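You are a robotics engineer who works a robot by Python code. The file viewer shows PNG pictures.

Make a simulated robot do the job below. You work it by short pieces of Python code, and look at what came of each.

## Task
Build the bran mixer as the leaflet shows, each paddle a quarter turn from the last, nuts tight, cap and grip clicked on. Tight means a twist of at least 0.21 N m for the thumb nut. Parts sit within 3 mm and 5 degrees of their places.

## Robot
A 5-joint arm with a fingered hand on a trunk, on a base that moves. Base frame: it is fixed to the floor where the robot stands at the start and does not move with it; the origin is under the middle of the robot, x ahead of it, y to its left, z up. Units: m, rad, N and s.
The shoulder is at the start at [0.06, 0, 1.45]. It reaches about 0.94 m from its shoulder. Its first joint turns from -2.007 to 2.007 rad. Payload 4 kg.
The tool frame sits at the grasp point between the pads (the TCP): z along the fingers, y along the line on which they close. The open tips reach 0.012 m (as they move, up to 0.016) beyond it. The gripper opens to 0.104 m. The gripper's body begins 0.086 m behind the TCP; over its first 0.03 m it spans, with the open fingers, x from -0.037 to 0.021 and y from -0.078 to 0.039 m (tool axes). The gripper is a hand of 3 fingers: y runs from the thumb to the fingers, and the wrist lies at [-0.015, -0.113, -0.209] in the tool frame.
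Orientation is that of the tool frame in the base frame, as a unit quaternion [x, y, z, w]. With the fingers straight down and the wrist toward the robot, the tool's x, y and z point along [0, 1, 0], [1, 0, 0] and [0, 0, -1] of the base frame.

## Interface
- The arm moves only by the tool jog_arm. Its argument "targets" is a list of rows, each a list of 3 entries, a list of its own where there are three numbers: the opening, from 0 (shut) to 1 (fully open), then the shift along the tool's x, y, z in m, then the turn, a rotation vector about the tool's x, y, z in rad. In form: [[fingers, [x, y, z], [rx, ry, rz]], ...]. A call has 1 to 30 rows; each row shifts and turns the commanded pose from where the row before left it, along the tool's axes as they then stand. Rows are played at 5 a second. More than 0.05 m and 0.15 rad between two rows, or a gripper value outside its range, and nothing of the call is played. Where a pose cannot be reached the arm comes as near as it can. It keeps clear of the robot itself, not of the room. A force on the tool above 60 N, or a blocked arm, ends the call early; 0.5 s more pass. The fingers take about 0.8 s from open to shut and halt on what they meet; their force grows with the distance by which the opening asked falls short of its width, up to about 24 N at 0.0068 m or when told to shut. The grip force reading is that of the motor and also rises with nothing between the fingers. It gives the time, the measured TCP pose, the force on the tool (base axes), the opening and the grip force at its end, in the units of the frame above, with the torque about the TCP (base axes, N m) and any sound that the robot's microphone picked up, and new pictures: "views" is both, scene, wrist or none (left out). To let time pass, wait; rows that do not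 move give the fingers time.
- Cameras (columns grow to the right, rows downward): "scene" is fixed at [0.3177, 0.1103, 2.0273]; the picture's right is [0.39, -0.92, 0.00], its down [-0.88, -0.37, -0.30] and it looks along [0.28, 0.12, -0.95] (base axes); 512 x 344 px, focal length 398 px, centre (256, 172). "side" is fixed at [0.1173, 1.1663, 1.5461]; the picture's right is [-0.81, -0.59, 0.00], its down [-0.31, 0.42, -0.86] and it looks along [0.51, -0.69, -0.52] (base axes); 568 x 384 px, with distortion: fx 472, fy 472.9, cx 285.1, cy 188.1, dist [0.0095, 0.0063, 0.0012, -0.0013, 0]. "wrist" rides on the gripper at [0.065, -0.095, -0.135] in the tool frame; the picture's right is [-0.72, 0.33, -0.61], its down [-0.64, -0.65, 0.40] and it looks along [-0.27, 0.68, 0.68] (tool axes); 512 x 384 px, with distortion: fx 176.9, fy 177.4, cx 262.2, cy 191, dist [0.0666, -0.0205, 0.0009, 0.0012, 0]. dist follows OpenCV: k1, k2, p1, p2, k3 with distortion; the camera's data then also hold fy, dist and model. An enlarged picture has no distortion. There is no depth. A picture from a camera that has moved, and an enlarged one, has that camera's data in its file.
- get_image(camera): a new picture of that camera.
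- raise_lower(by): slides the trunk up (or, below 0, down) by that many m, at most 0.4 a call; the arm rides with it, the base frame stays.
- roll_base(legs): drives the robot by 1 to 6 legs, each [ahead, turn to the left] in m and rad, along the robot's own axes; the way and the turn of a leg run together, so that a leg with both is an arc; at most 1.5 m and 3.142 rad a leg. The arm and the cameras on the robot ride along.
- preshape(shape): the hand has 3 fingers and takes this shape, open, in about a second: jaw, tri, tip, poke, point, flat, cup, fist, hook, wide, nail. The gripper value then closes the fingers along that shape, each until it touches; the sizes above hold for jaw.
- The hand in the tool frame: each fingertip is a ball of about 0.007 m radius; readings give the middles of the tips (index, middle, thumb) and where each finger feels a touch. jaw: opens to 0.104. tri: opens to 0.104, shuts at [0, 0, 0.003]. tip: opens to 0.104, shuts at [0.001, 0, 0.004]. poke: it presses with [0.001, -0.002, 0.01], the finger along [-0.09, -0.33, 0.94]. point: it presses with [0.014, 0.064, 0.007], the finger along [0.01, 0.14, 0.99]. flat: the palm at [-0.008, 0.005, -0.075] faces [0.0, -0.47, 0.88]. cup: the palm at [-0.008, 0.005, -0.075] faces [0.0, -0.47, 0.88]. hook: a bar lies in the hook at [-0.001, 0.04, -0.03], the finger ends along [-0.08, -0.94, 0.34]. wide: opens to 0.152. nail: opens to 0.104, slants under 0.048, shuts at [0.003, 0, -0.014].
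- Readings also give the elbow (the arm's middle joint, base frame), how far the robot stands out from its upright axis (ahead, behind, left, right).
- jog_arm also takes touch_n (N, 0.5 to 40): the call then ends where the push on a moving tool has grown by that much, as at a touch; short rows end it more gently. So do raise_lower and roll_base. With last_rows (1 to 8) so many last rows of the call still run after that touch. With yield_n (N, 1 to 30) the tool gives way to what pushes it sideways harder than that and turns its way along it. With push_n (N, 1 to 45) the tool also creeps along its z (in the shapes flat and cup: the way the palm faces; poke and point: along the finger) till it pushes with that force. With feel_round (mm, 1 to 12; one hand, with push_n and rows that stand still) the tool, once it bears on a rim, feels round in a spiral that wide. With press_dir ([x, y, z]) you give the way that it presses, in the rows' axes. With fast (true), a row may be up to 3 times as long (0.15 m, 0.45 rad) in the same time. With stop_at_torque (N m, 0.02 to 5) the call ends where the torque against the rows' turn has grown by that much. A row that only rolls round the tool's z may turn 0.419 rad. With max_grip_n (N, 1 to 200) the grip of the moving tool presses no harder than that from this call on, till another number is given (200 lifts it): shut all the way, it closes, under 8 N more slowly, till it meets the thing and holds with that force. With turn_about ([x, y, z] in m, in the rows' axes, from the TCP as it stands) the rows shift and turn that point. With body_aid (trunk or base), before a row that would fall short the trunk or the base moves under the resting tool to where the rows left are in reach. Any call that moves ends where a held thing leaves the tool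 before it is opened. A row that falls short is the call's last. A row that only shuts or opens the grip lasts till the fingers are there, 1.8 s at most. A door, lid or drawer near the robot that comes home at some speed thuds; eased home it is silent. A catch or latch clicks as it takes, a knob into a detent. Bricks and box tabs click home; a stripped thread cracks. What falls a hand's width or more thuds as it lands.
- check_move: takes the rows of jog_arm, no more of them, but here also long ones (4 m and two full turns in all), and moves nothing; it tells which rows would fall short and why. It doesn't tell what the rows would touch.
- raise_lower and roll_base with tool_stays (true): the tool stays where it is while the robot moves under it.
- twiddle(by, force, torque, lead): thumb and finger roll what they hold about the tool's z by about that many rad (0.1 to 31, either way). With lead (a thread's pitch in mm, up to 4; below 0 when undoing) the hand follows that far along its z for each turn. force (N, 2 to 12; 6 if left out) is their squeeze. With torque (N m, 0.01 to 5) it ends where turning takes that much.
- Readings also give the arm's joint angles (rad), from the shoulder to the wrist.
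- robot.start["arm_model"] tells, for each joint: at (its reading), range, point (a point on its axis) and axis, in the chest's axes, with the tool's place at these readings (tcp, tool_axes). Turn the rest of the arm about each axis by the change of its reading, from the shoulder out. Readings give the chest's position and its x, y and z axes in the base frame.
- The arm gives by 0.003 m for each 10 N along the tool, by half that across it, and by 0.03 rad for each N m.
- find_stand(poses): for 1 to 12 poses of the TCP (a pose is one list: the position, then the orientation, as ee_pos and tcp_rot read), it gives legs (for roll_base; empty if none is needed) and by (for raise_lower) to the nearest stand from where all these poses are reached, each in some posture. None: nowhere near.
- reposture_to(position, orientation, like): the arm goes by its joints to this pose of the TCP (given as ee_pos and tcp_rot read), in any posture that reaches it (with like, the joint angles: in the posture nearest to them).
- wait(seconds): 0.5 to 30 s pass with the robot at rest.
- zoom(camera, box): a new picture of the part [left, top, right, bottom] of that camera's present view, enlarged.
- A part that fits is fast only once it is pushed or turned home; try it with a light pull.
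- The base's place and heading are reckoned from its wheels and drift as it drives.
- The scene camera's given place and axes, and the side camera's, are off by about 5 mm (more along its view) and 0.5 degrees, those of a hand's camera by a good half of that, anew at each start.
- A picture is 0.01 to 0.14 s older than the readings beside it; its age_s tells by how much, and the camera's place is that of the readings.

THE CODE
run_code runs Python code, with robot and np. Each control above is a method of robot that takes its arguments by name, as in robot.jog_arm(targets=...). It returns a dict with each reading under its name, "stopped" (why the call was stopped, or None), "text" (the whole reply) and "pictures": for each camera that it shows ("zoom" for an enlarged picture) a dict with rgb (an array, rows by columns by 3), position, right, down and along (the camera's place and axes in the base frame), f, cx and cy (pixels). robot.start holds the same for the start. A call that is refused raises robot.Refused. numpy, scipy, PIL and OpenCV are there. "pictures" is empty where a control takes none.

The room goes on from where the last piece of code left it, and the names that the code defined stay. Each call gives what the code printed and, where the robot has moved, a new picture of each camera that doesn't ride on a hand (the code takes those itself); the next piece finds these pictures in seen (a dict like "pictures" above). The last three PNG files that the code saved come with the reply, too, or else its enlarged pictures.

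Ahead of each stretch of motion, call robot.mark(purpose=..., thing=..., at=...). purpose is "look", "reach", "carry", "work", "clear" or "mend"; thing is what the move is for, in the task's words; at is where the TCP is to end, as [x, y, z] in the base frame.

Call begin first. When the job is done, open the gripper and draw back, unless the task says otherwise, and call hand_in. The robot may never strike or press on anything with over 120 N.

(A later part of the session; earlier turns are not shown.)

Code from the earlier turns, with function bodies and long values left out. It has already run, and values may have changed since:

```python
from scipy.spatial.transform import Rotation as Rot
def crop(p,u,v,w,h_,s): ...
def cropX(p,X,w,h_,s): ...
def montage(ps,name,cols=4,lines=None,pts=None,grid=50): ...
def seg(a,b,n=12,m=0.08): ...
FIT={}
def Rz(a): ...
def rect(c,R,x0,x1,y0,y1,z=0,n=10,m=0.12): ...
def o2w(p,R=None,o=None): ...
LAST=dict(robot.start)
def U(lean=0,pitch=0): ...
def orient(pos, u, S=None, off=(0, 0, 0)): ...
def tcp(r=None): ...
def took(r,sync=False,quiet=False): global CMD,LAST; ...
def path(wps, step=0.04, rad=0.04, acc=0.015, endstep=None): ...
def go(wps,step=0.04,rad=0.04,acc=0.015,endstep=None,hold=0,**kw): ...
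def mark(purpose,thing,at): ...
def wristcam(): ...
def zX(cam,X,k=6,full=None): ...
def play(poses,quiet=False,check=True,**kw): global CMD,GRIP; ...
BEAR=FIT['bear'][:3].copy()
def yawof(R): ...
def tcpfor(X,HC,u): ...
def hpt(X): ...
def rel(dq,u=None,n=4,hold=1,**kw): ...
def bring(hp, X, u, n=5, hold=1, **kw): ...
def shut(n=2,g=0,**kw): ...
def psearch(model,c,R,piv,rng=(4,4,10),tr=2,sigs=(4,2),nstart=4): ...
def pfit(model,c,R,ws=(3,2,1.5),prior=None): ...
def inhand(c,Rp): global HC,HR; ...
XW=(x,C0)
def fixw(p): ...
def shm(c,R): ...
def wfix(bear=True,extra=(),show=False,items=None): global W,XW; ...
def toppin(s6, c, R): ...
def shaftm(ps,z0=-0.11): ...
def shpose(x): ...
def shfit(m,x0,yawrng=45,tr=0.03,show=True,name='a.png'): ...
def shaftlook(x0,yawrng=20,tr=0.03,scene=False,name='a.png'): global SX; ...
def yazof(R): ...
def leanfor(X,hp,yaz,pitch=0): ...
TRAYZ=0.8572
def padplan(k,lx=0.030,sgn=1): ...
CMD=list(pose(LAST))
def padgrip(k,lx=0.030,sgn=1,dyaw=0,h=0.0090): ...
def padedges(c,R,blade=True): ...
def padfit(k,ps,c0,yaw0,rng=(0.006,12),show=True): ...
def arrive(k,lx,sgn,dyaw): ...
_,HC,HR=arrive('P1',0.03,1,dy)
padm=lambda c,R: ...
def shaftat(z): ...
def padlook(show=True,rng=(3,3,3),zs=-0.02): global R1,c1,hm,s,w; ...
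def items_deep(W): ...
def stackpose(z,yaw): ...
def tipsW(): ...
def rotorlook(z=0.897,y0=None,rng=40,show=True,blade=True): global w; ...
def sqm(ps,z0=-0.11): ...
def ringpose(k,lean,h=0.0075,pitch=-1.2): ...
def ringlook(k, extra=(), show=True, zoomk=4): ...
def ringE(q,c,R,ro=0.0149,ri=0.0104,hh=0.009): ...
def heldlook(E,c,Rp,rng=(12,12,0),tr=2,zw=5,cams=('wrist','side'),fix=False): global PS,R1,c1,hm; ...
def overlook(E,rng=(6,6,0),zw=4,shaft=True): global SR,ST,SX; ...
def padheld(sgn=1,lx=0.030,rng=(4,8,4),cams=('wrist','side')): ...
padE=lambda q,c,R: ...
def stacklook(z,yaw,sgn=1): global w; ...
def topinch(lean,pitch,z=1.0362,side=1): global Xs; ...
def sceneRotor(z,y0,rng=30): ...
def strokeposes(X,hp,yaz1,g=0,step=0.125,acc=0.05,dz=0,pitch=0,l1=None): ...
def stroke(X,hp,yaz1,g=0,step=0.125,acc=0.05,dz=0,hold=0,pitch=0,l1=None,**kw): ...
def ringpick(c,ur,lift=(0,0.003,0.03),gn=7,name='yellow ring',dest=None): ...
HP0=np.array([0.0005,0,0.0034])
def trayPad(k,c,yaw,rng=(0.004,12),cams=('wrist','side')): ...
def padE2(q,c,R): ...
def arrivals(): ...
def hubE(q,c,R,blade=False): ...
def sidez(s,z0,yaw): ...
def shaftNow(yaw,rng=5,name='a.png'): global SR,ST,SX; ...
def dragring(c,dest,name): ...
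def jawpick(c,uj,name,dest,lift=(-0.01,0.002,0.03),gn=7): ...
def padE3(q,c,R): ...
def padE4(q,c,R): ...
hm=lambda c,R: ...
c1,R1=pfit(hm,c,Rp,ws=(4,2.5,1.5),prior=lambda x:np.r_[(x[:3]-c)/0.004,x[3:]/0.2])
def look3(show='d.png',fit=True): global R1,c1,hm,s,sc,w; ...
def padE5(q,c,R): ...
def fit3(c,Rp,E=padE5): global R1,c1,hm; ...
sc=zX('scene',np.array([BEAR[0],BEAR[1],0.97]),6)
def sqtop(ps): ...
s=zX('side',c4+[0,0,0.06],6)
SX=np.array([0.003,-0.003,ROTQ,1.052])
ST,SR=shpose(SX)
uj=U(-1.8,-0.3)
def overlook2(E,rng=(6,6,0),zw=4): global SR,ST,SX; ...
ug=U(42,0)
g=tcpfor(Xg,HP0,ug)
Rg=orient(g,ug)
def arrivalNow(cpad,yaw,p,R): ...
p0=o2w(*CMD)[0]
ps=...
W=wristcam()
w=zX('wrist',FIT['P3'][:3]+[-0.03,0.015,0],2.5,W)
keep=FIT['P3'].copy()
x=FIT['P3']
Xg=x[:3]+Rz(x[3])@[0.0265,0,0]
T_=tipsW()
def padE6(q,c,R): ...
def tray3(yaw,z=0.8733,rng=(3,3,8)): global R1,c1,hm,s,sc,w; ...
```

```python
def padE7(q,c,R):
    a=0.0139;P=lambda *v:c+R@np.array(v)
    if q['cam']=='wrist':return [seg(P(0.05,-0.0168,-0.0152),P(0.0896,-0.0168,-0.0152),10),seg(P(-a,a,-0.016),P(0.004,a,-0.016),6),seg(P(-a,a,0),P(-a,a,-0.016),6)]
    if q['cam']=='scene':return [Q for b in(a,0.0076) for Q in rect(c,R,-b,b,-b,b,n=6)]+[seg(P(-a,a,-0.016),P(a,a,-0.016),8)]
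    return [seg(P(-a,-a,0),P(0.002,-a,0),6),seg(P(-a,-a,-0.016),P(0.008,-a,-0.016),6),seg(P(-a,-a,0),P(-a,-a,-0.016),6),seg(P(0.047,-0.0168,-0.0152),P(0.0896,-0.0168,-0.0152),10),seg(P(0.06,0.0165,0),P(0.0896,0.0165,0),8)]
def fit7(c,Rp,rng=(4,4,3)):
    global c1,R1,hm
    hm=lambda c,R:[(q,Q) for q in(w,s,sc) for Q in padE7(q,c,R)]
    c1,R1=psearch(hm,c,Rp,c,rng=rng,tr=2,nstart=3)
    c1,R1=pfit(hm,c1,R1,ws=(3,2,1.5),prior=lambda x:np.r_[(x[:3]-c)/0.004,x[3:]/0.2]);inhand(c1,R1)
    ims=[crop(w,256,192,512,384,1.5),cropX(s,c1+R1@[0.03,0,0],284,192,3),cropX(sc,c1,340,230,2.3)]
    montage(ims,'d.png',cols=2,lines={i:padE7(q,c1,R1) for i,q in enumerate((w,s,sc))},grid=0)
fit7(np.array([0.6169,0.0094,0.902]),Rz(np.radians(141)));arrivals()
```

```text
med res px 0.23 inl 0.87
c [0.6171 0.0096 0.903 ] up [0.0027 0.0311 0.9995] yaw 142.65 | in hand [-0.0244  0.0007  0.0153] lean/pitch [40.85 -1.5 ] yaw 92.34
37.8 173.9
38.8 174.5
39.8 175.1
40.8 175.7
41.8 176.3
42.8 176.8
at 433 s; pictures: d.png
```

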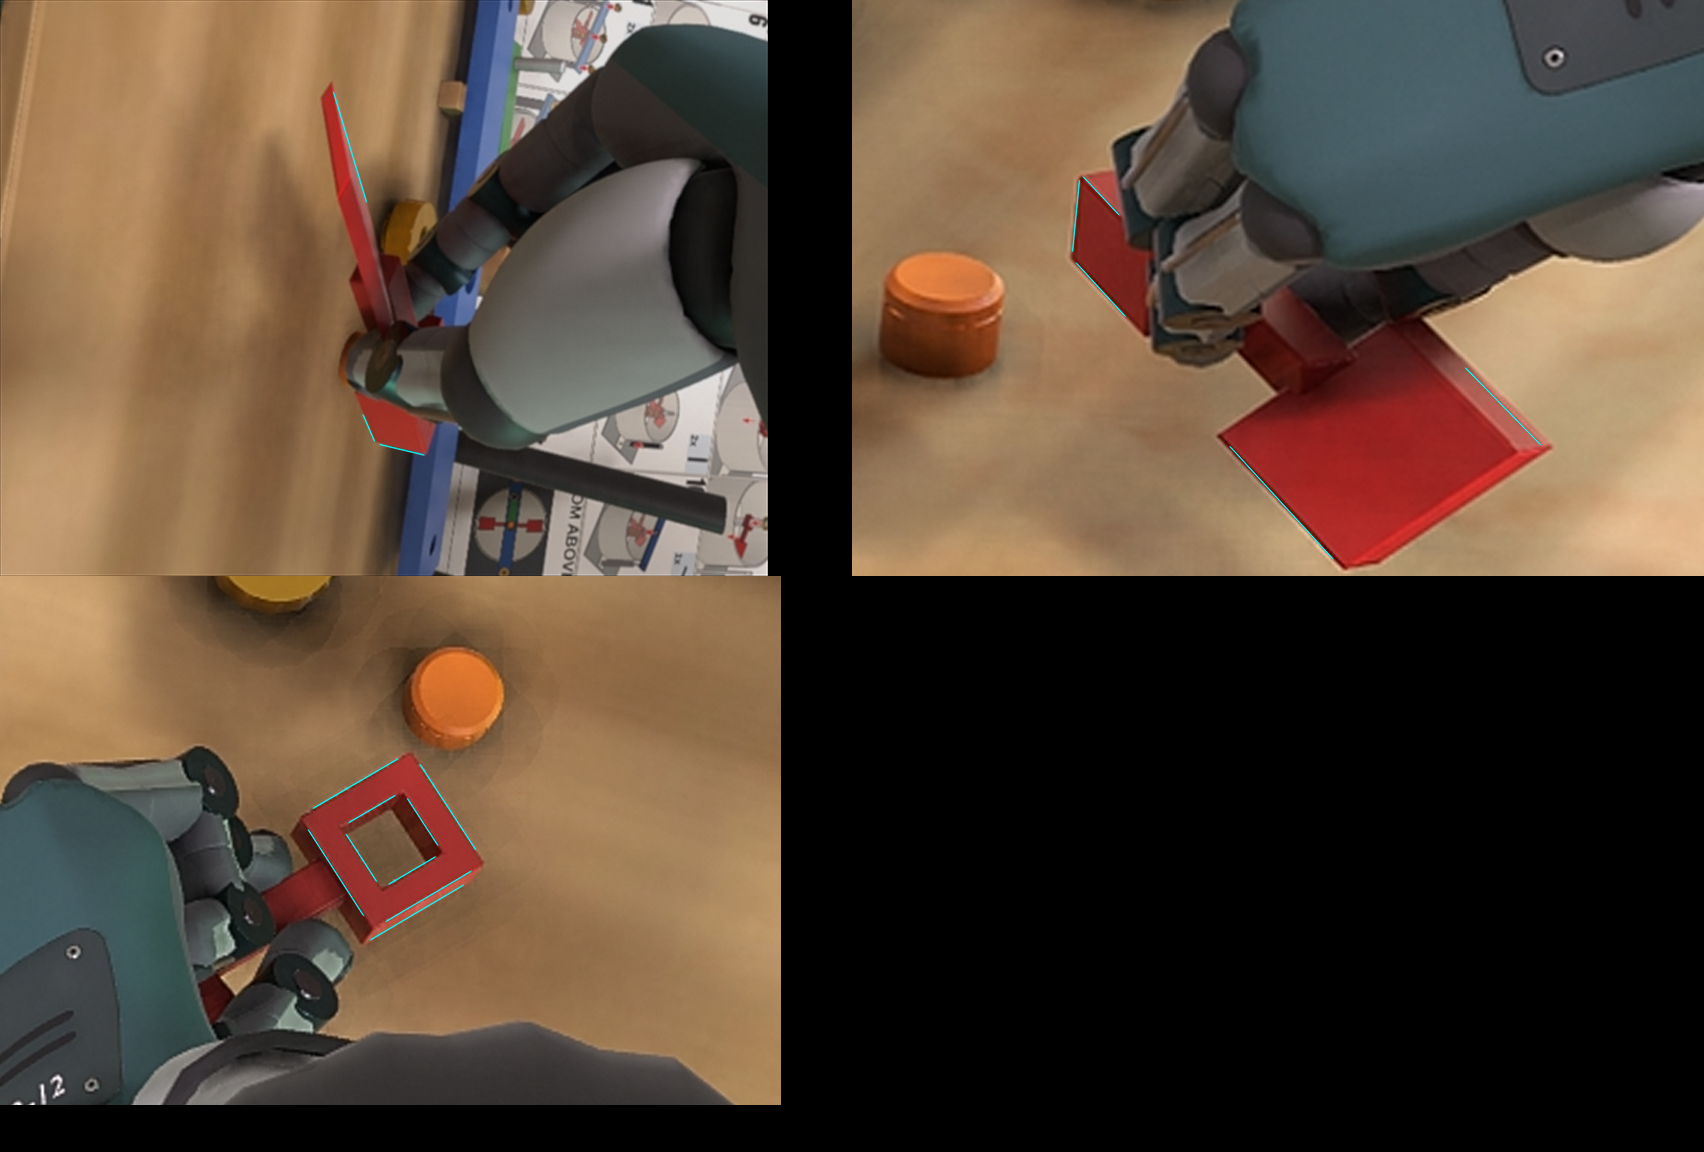

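```python
u5=U(41.8,-1.4);q=tcpfor(ST+[0,0,0.008],hpt([0,0,-0.016]),u5)
r=go([([0.594,0.06,0.96],u5),([0.594,0.19,1.088],u5),(q+[0,-0.02,0.012],u5),(q+[0,-0.0018,0],u5)],step=0.032,rad=0.06,acc=0.008,endstep=0.005,hold=0)
print(LAST['fingertips'])
def look7():
    global w,s,sc
    wfix(bear=False,extra=['nut1']);p,R=tcp();x,C0=XW;Q=Rot.from_rotvec(x[3:]).as_matrix();c=Q@(p+R@HC-C0)+C0+x[:3];Rp=Q@R@HR
    w=fixw(zX('wrist',c+Rp@[0.03,0,-0.01],2.5,W));s=zX('side',c+Rp@[0.03,0,0],6);sc=zX('scene',c,6)
    fit7(c,Rp,rng=(3,3,3));print('bottom',(c1-0.016*R1[:,2]-shaftat(c1[2]-0.016))*1000,'tilt',np.degrees(np.arccos(R1[2,2])))
if LAST['finger_force']>2:look7()
```

```text
t 436.8 tcp [0.5995 0.4108 1.0713] lean/pitch [41.95 -1.36] yaz 83.89 F [0.1, 0.5, 0.2] M [0.01, -0.01, -0.01] gap 0.0034 4.5 stop None {'touch': [[0.0014, 0.0049, 0.0046], None, [0.0005, -0.0053, 0.003]]}
[[0.0004, 0.0097, 0.0054], [-0.0089, -0.0019, -0.0568], [-0.0004, -0.0104, 0.0029]]
med res px 0.16 inl 0.82
camera shift mm [ 0.903  -0.5986  0.2033] rot deg [ 0.2479 -0.0701  0.1937]
med res px 0.29 inl 0.81
c [0.6275 0.4086 1.0769] up [-0.0097  0.0413  0.9991] yaw 175.52 | in hand [-0.0247  0.0009  0.0147] lean/pitch [41.15 -3.65] yaw 91.63
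bottom [ 0.5757 -3.1769  0.0144] tilt 2.4290739641612715
at 437 s; pictures: scene, side, d.png
```

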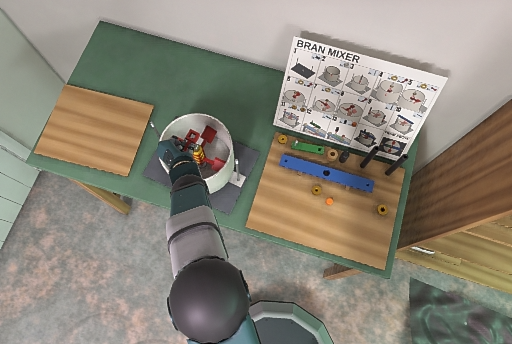

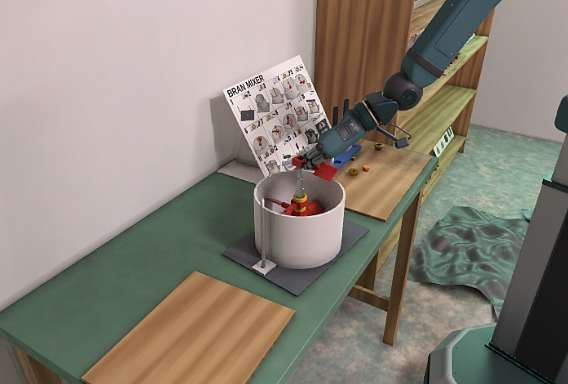

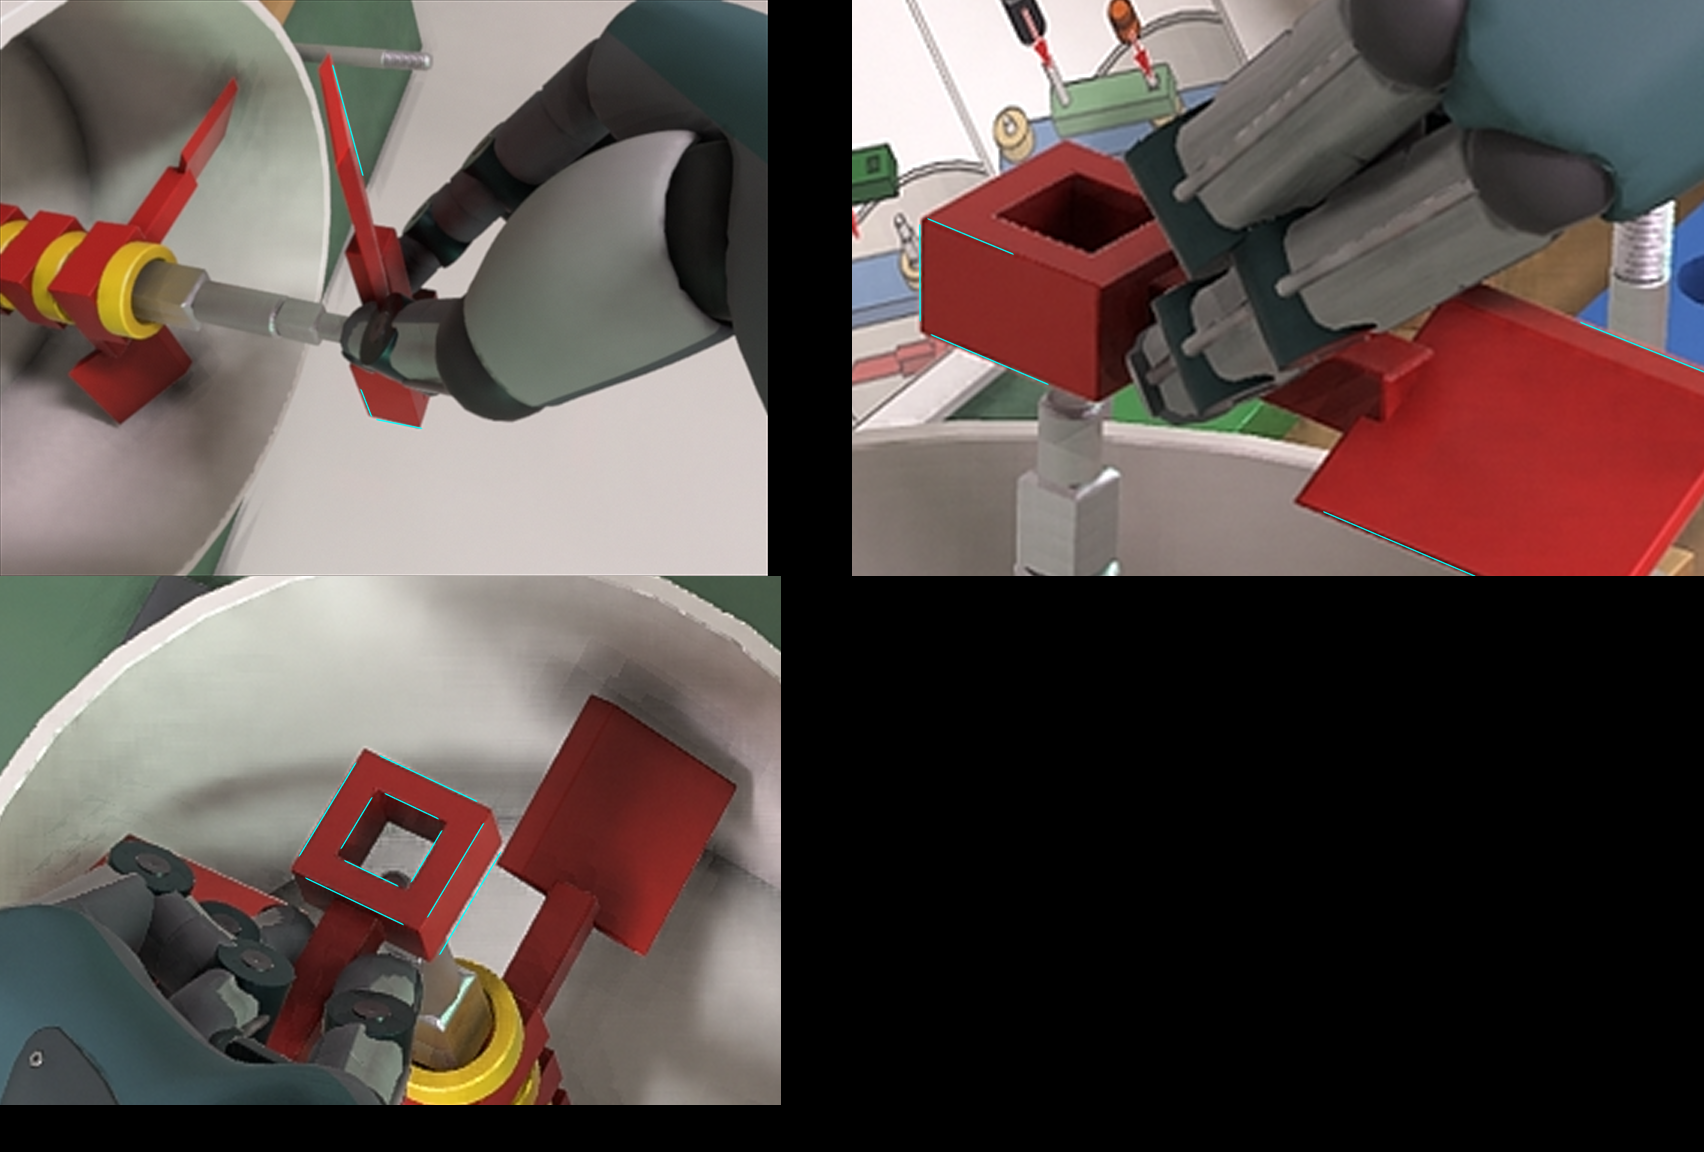

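```python
ps=[zX('side',BEAR+[0,0,0.135],6),fixw(zX('wrist',BEAR+[0,0,0.14],4,W))]
SX=shfit(sqtop(ps),SX,3,0.016,name='b.png');SX[3]=1.052;ST,SR=shpose(SX)
u5=U(42.3,-3.0);hb=hpt([0,0,-0.010]);d=shaftat(1.06)-(c1-0.010*R1[:,2]);print(d*1000)
r=bring(hb,(c1-0.010*R1[:,2])+d*[0.8,0.75,0]+[0,0,-0.005],u5,n=2,hold=0)
r=rel([0,0,-0.051],n=8,hold=0)
look7()
```

```text
med res px 0.24 inl 0.69
shaft top [0.6267 0.4112 1.052 ] off mm [ 0.3006 -0.0013] tilt deg [ 0.09 -0.  ] yaw 86.89
[-0.9623  3.0795 -6.9164]
t 437.8 tcp [0.597  0.4139 1.0655] lean/pitch [42.47 -3.01] yaz 83.54 F [0.2, -0.2, 0.4] M [0.05, -0.01, 0.03] gap 0.0034 4.2 stop None {'touch': [[0.0005, 0.0044, 0.0052], None, [0.0008, -0.0055, 0.0032]]}
t 439.6 tcp [0.5973 0.4146 1.0164] lean/pitch [42.37 -3.07] yaz 83.68 F [0.1, 0.1, 0.2] M [-0.01, -0.01, 0.0] gap 0.0034 4.7 stop None {'touch': [[0.0019, 0.0056, 0.0054], None, [0.0008, -0.0047, 0.004]]}
med res px 0.2 inl 0.82
camera shift mm [ 0.2383 -0.5353 -0.6313] rot deg [ 0.1957 -0.0904  0.306 ]
med res px 0.34 inl 0.81
c [0.626  0.4118 1.021 ] up [-0.0206  0.0024  0.9998] yaw 175.62 | in hand [-0.0244  0.0006  0.0161] lean/pitch [41.18 -3.07] yaw 91.94
bottom [-0.2585  0.5593  0.0035] tilt 1.1903081009236016
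at 440 s; pictures: scene, side, b.png, d.png
```

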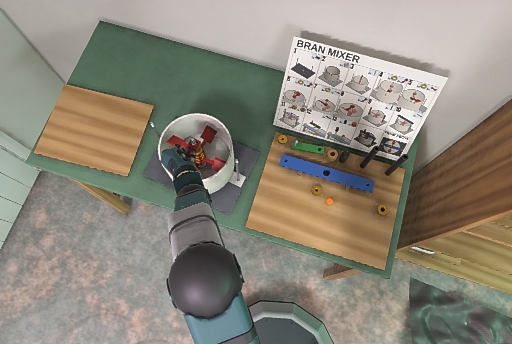

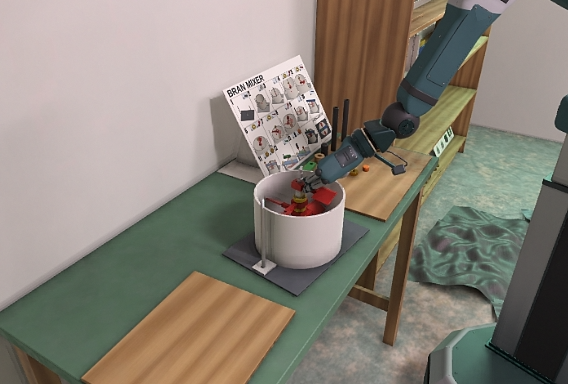

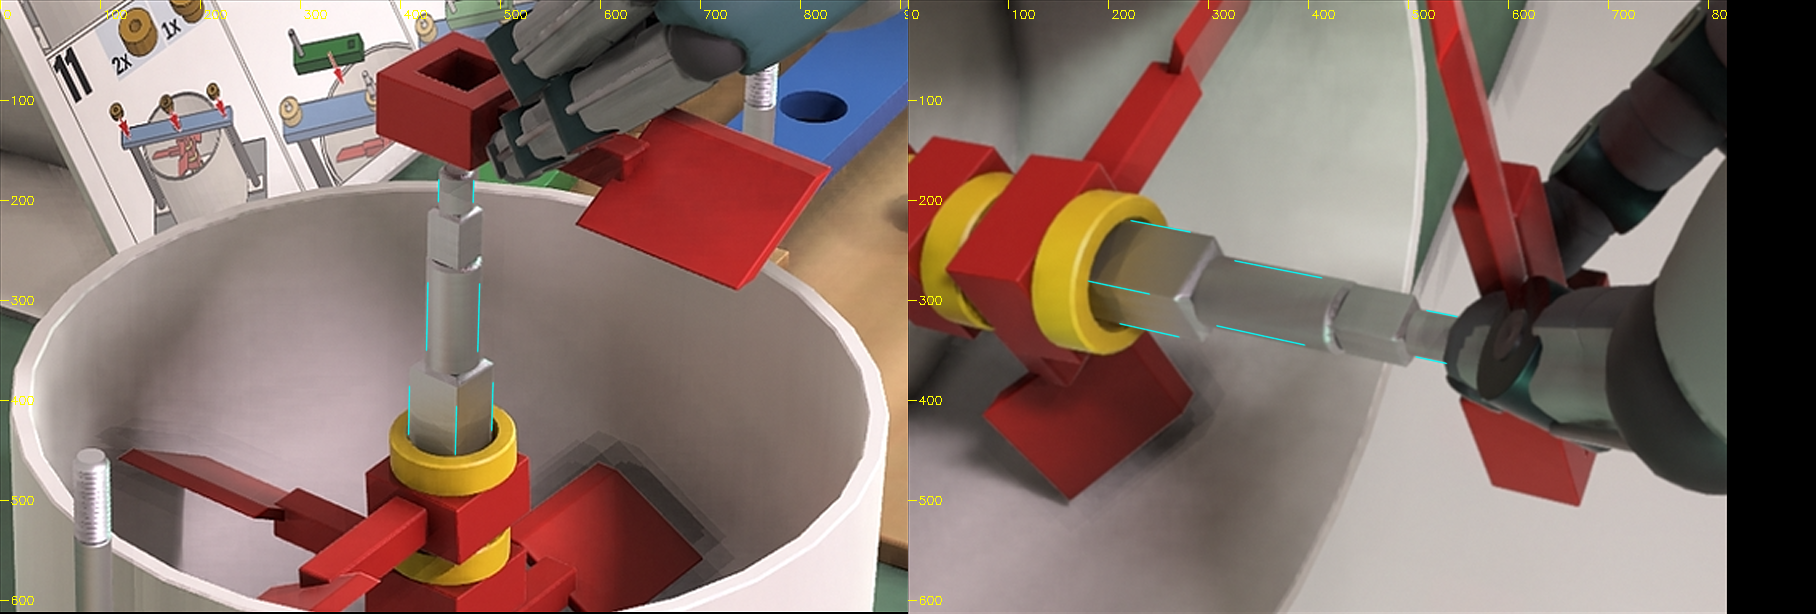

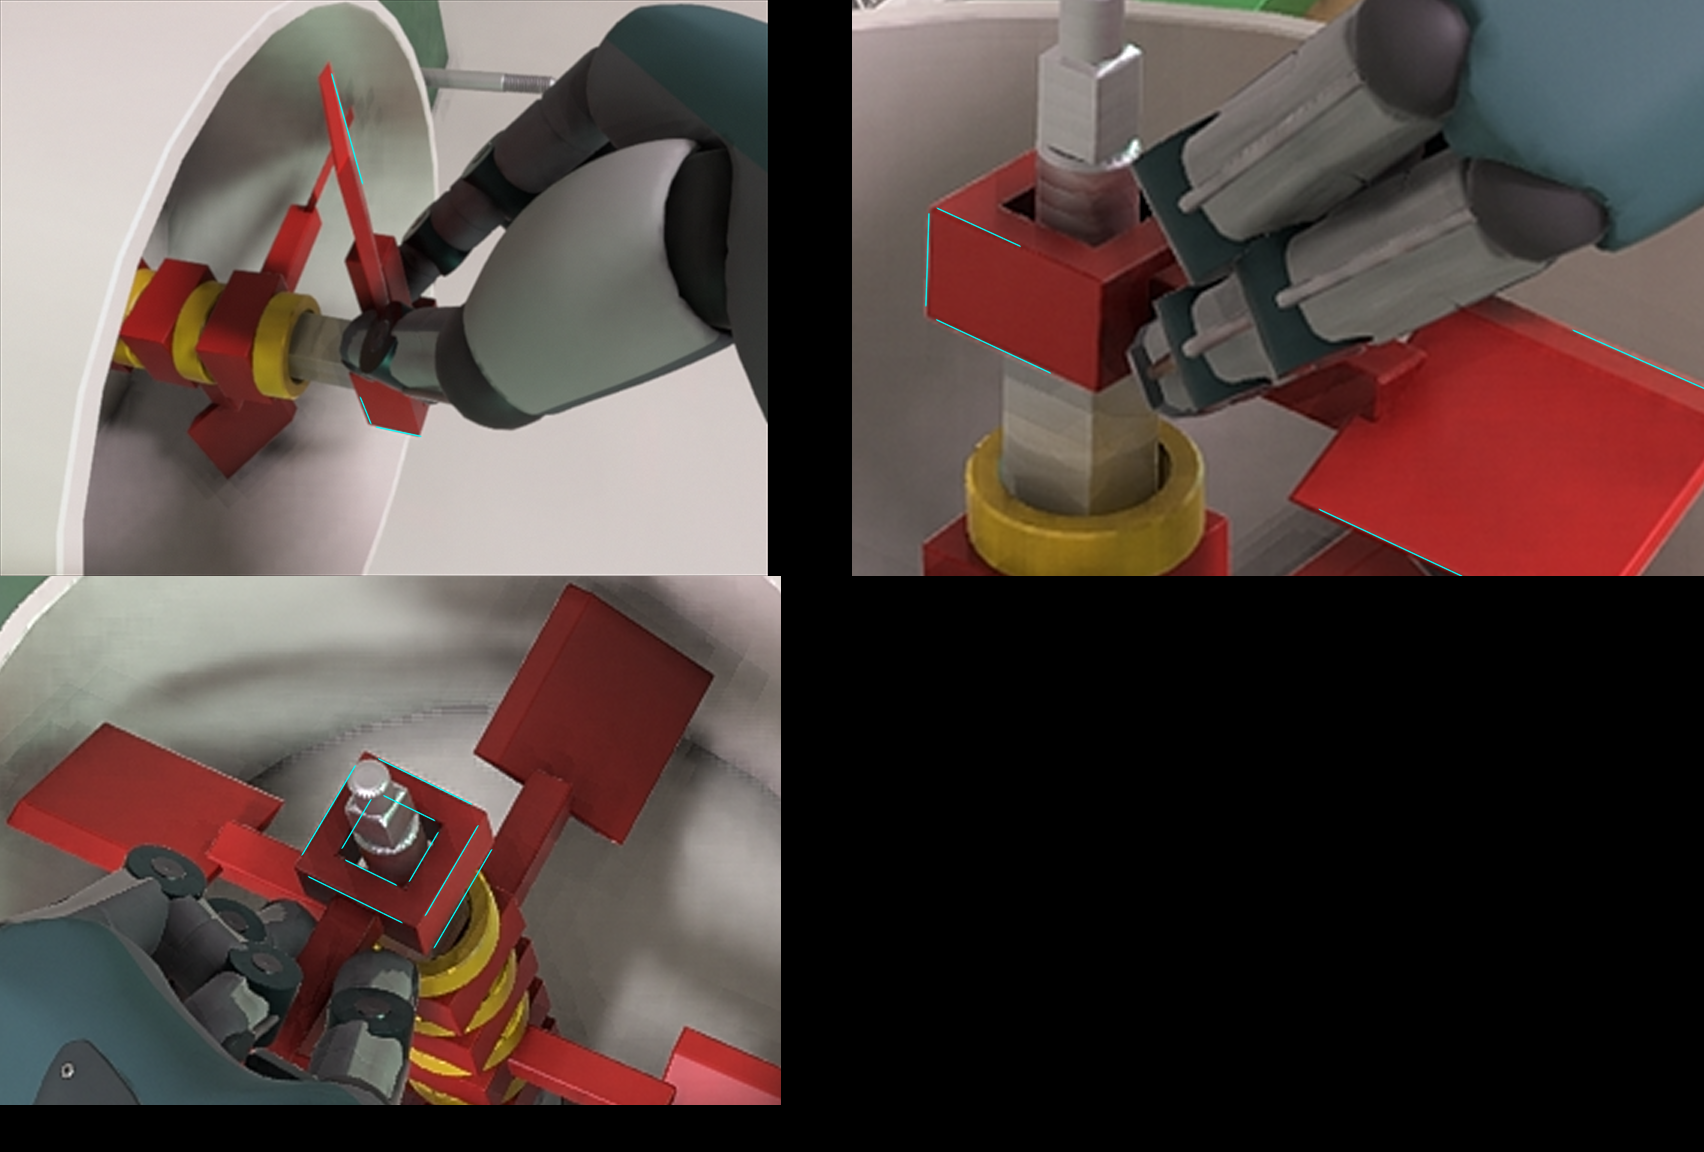

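```python
mark('carry','paddle 5',(0.5975,0.4142,0.992))
r=rel([0.0002,-0.0004,-0.016],n=4,touch_n=3.5)
look7()
```

```text
t 440.9 tcp [0.5975 0.4143 1.0008] lean/pitch [42.36 -3.11] yaz 83.58 F [-0.1, -0.5, -0.7] M [0.02, 0.02, 0.02] gap 0.0034 5.1 stop None {'touch': [[0.001, 0.0055, 0.0061], None, [0.0011, -0.0054, 0.0035]]}
med res px 0.22 inl 0.81
camera shift mm [ 0.5398  0.183  -0.2169] rot deg [ 0.1572 -0.2129  0.3152]
med res px 0.23 inl 0.84
c [0.6265 0.4117 1.0048] up [-0.0162  0.0031  0.9999] yaw 174.99 | in hand [-0.0242  0.0009  0.0168] lean/pitch [41.42 -3.18] yaw 91.41
bottom [0.2357 0.4306 0.0022] tilt 0.9462844820140295
at 441 s; pictures: scene, side, d.png
```

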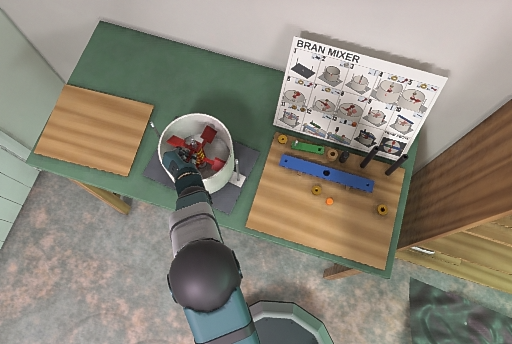

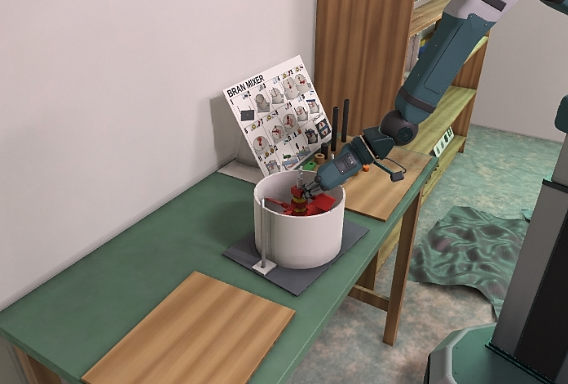

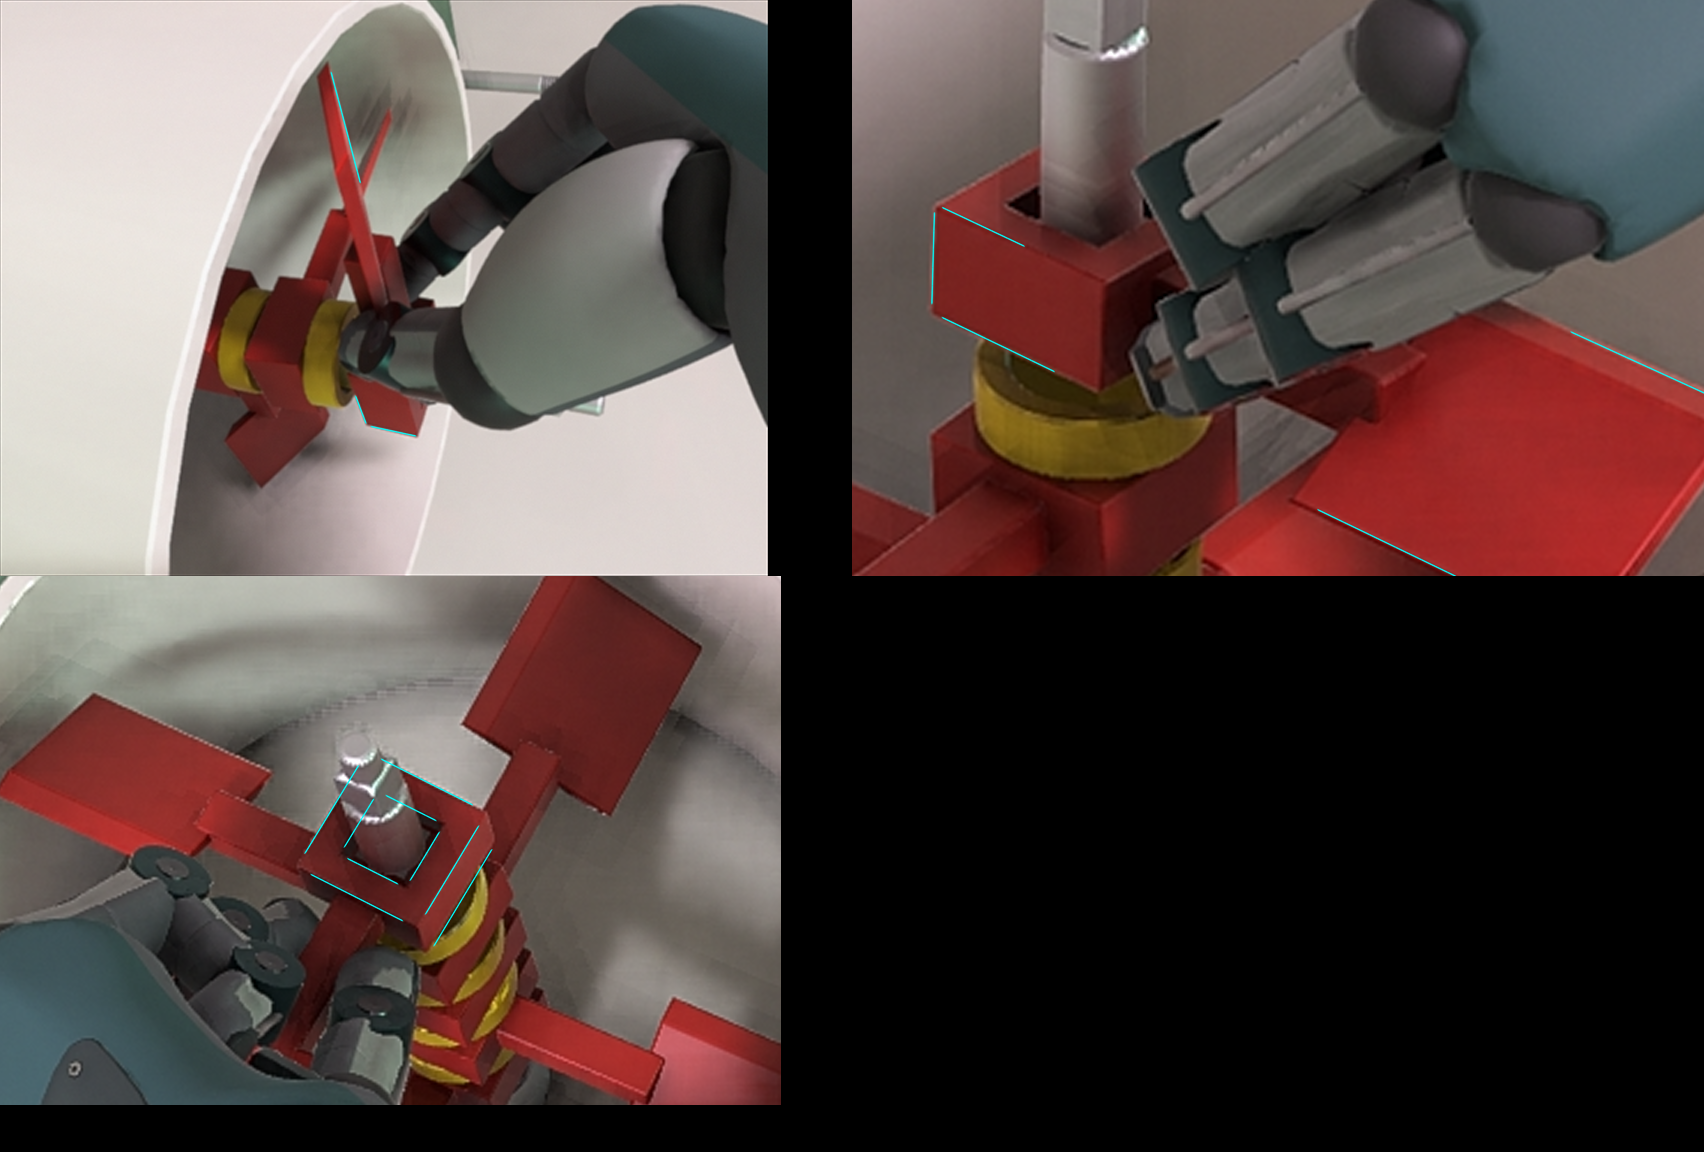

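```python
r=rel([0,-0.0002,-0.0085],n=3,touch_n=3.5)
look7()
```

```text
t 442.2 tcp [0.5983 0.4142 0.9911] lean/pitch [42.37 -3.  ] yaz 83.53 F [-0.4, -0.4, 2.4] M [-0.01, 0.01, 0.0] gap 0.0034 6.9 stop None {'touch': [[0.0, 0.0042, 0.005], None, [0.0, -0.005, 0.0032]]}
med res px 0.1 inl 0.89
camera shift mm [ 0.1194 -1.1211 -0.6155] rot deg [ 0.0611 -0.2012  0.2405]
med res px 0.43 inl 0.61
c [0.6258 0.4123 0.9982] up [-0.0877  0.0622  0.9942] yaw 177.58 | in hand [-0.0251  0.0016  0.0134] lean/pitch [36.93 -5.96] yaw 94.04
bottom [0.6193 0.1362 0.0928] tilt 6.172944254279369
at 442 s; pictures: scene, side, d.png
```

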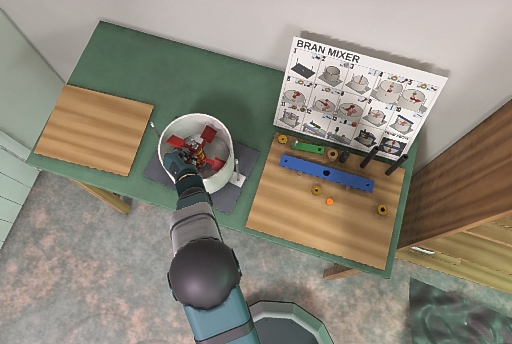

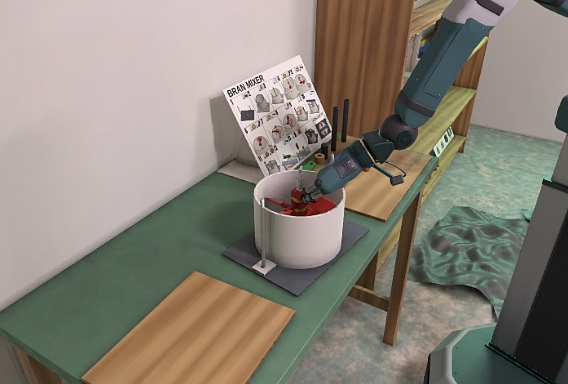

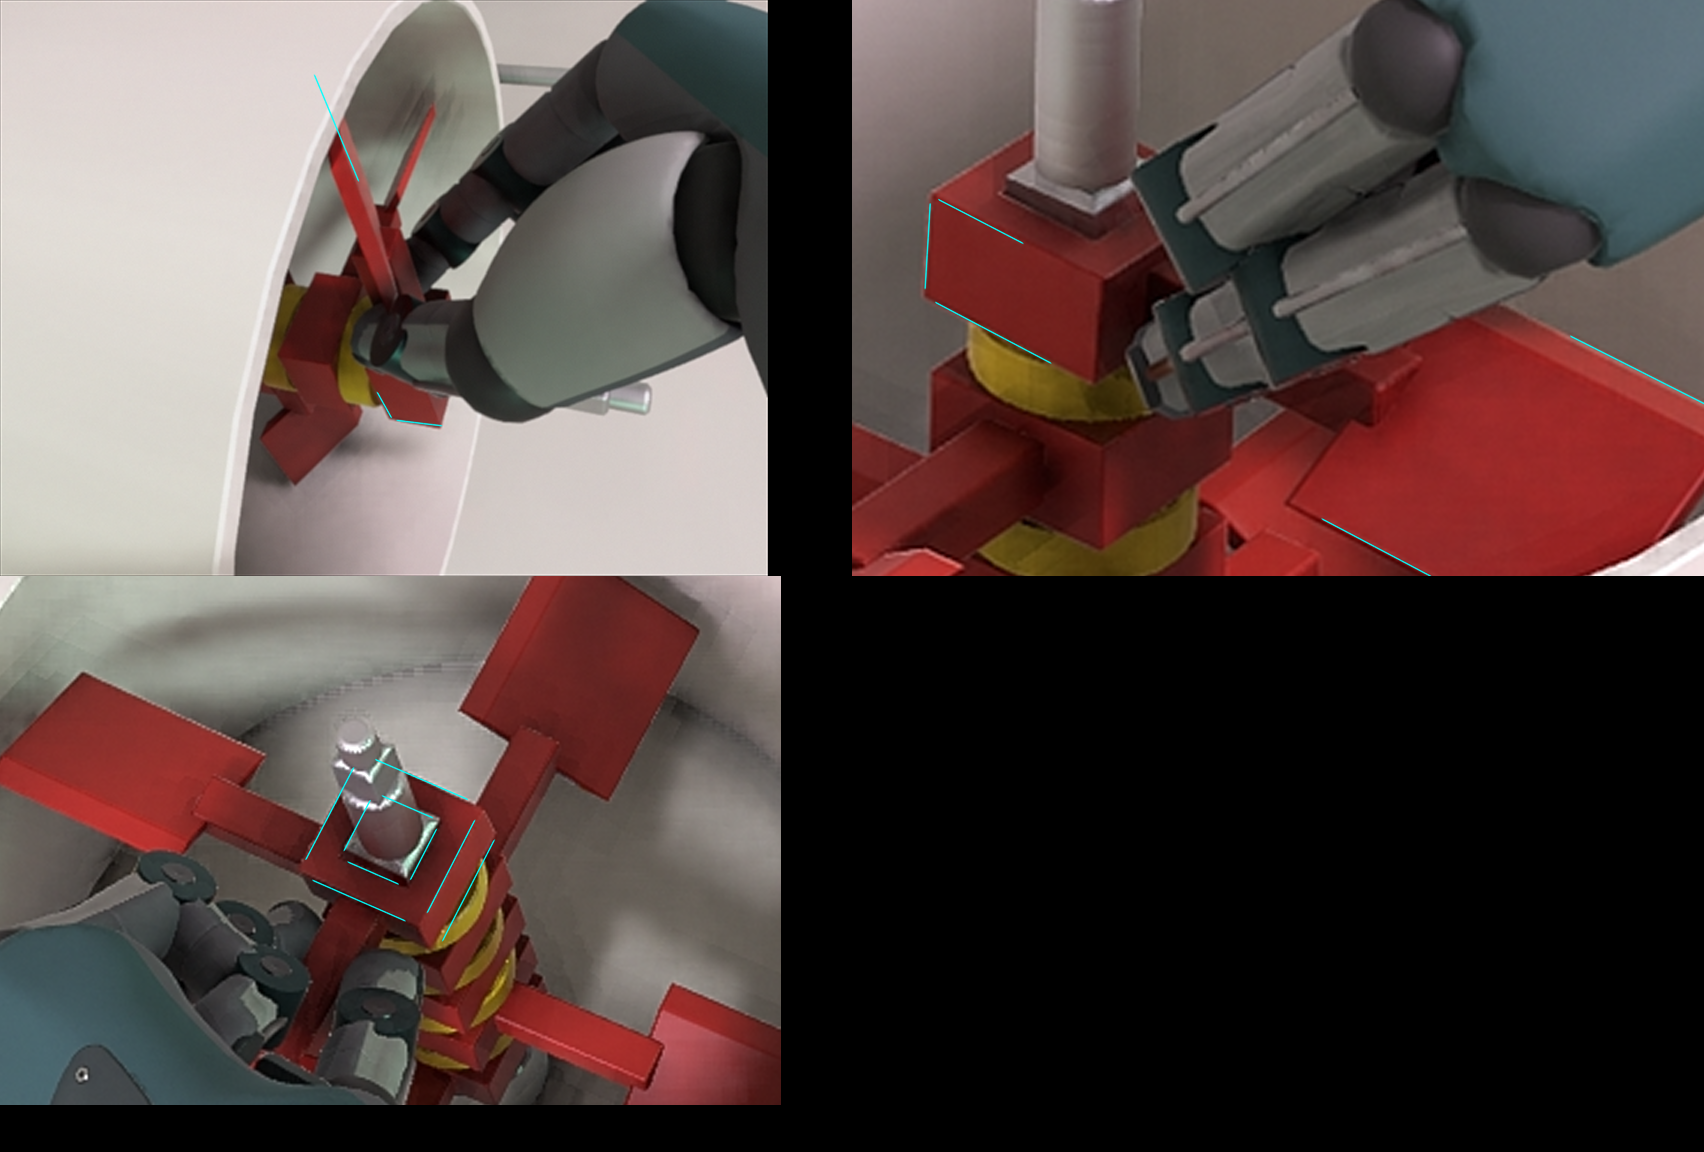

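```python
p,R=tcp()
mark('clear','paddle 5',(p[0]-0.01,p[1],1.09))
r=shut(1,g=0.25)
look7()
```

```text
t 443.7 tcp [0.5984 0.4134 0.9897] lean/pitch [42.37 -2.96] yaz 83.64 F [-0.2, 0.3, 0.2] M [-0.01, 0.02, -0.02] gap 0.0269 0.0 stop None {}
med res px 0.1 inl 0.89
camera shift mm [ 0.5891 -0.974  -0.4249] rot deg [ 0.1074 -0.1963  0.2513]
med res px 0.29 inl 0.72
c [0.6257 0.4121 0.9982] up [-0.0645  0.0562  0.9963] yaw 176.15 | in hand [-0.0258  0.0022  0.0122] lean/pitch [38.32 -5.74] yaw 92.51
bottom [0.1708 0.0236 0.0587] tilt 4.91052556935378
at 444 s; pictures: scene, side, d.png
```

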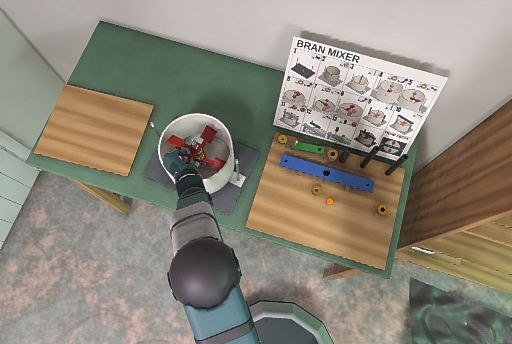

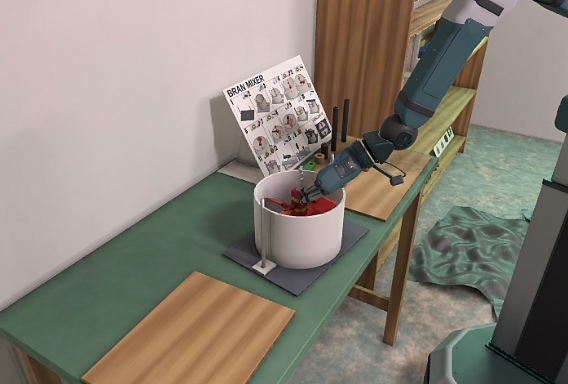

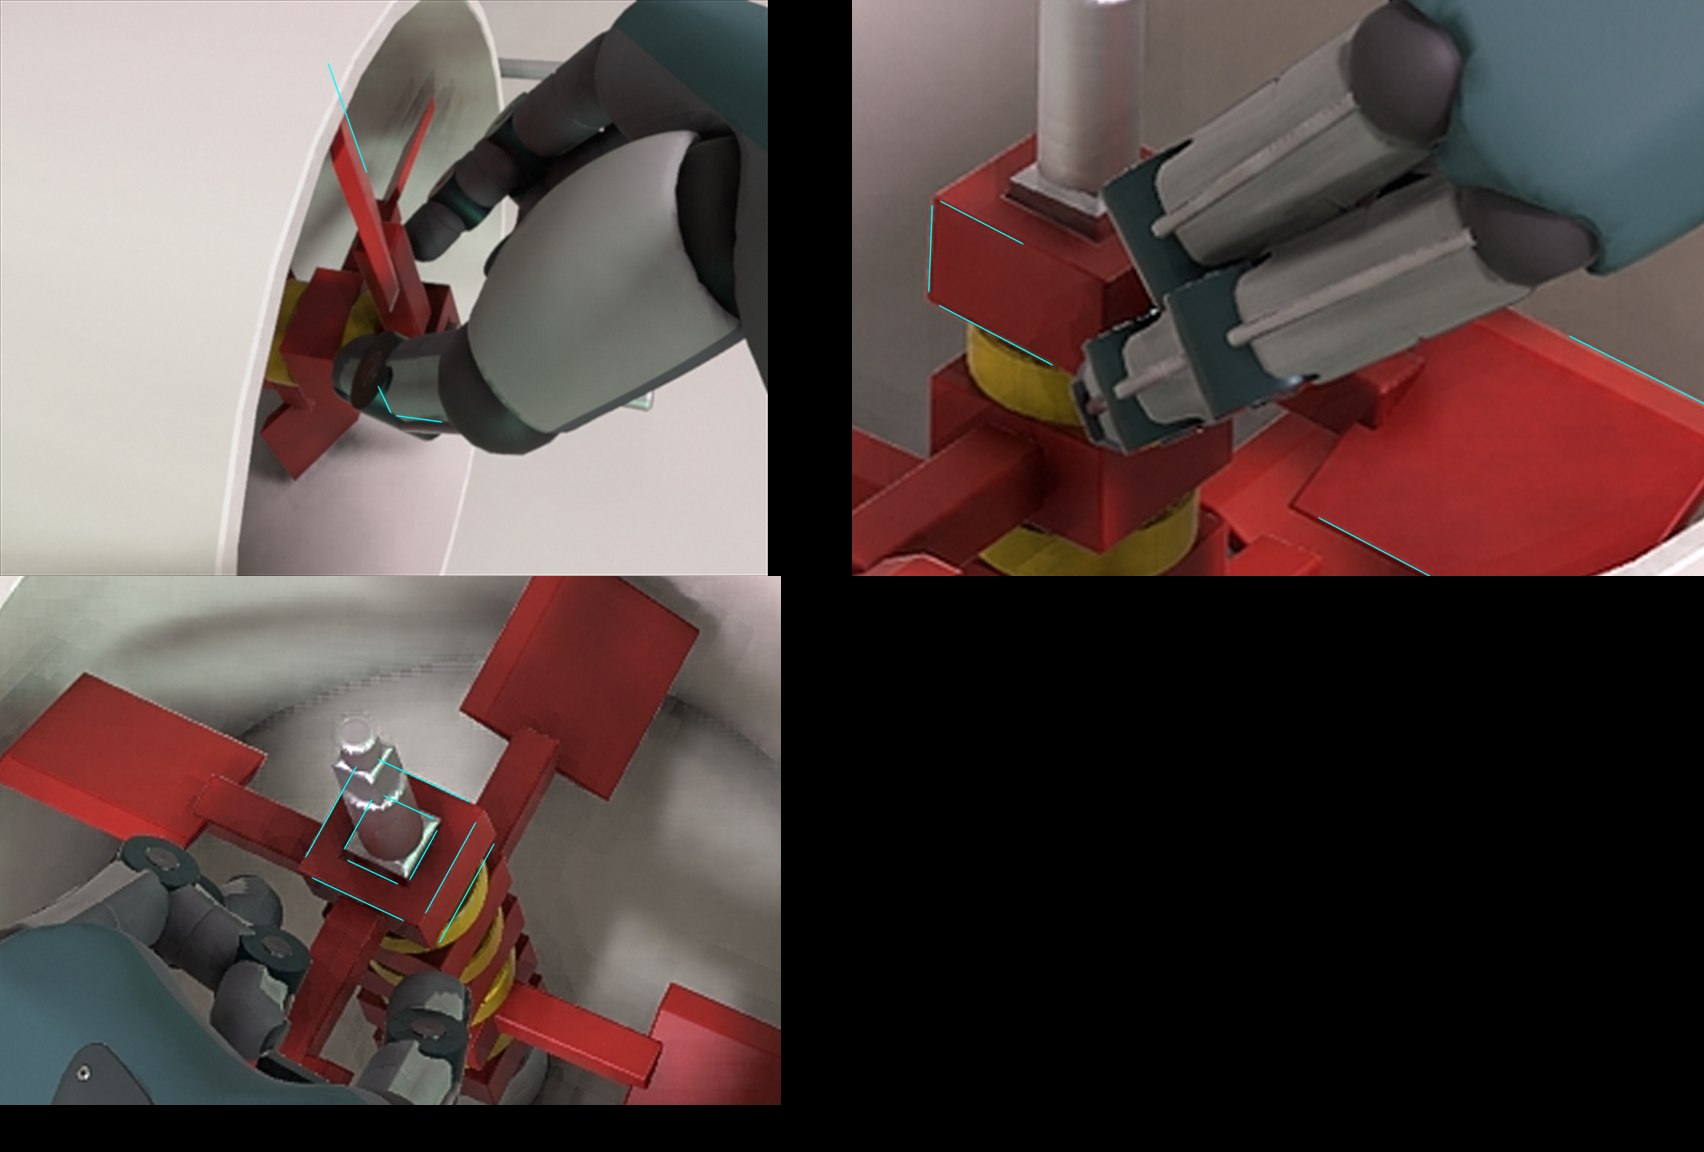

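```python
hm2=lambda c,R:[(q,Q) for q in(s,sc) for Q in padE7(q,c,R)]
c0=c1.copy()
c2,R2=pfit(hm2,c1,R1,ws=(3,2,1.5),prior=lambda x:np.r_[(x[:3]-c0)/0.004,x[3:]/0.2])
print(c2,R2[:,2],np.degrees(np.arccos(R2[2,2])),yawof(R2))
s2=zX('side',c2+[0,0,-0.02],6)
montage([cropX(s2,c2+[0,0,-0.01],500,380,3)],'d.png',cols=1,lines={0:padE7(s2,c2,R2)},grid=0)
```

```text
med res px 0.29 inl 0.73
[0.6257 0.4122 0.9983] [-0.0559  0.0488  0.9972] 4.256230260550099 3.0638318565594553
at 444 s; pictures: d.png
```

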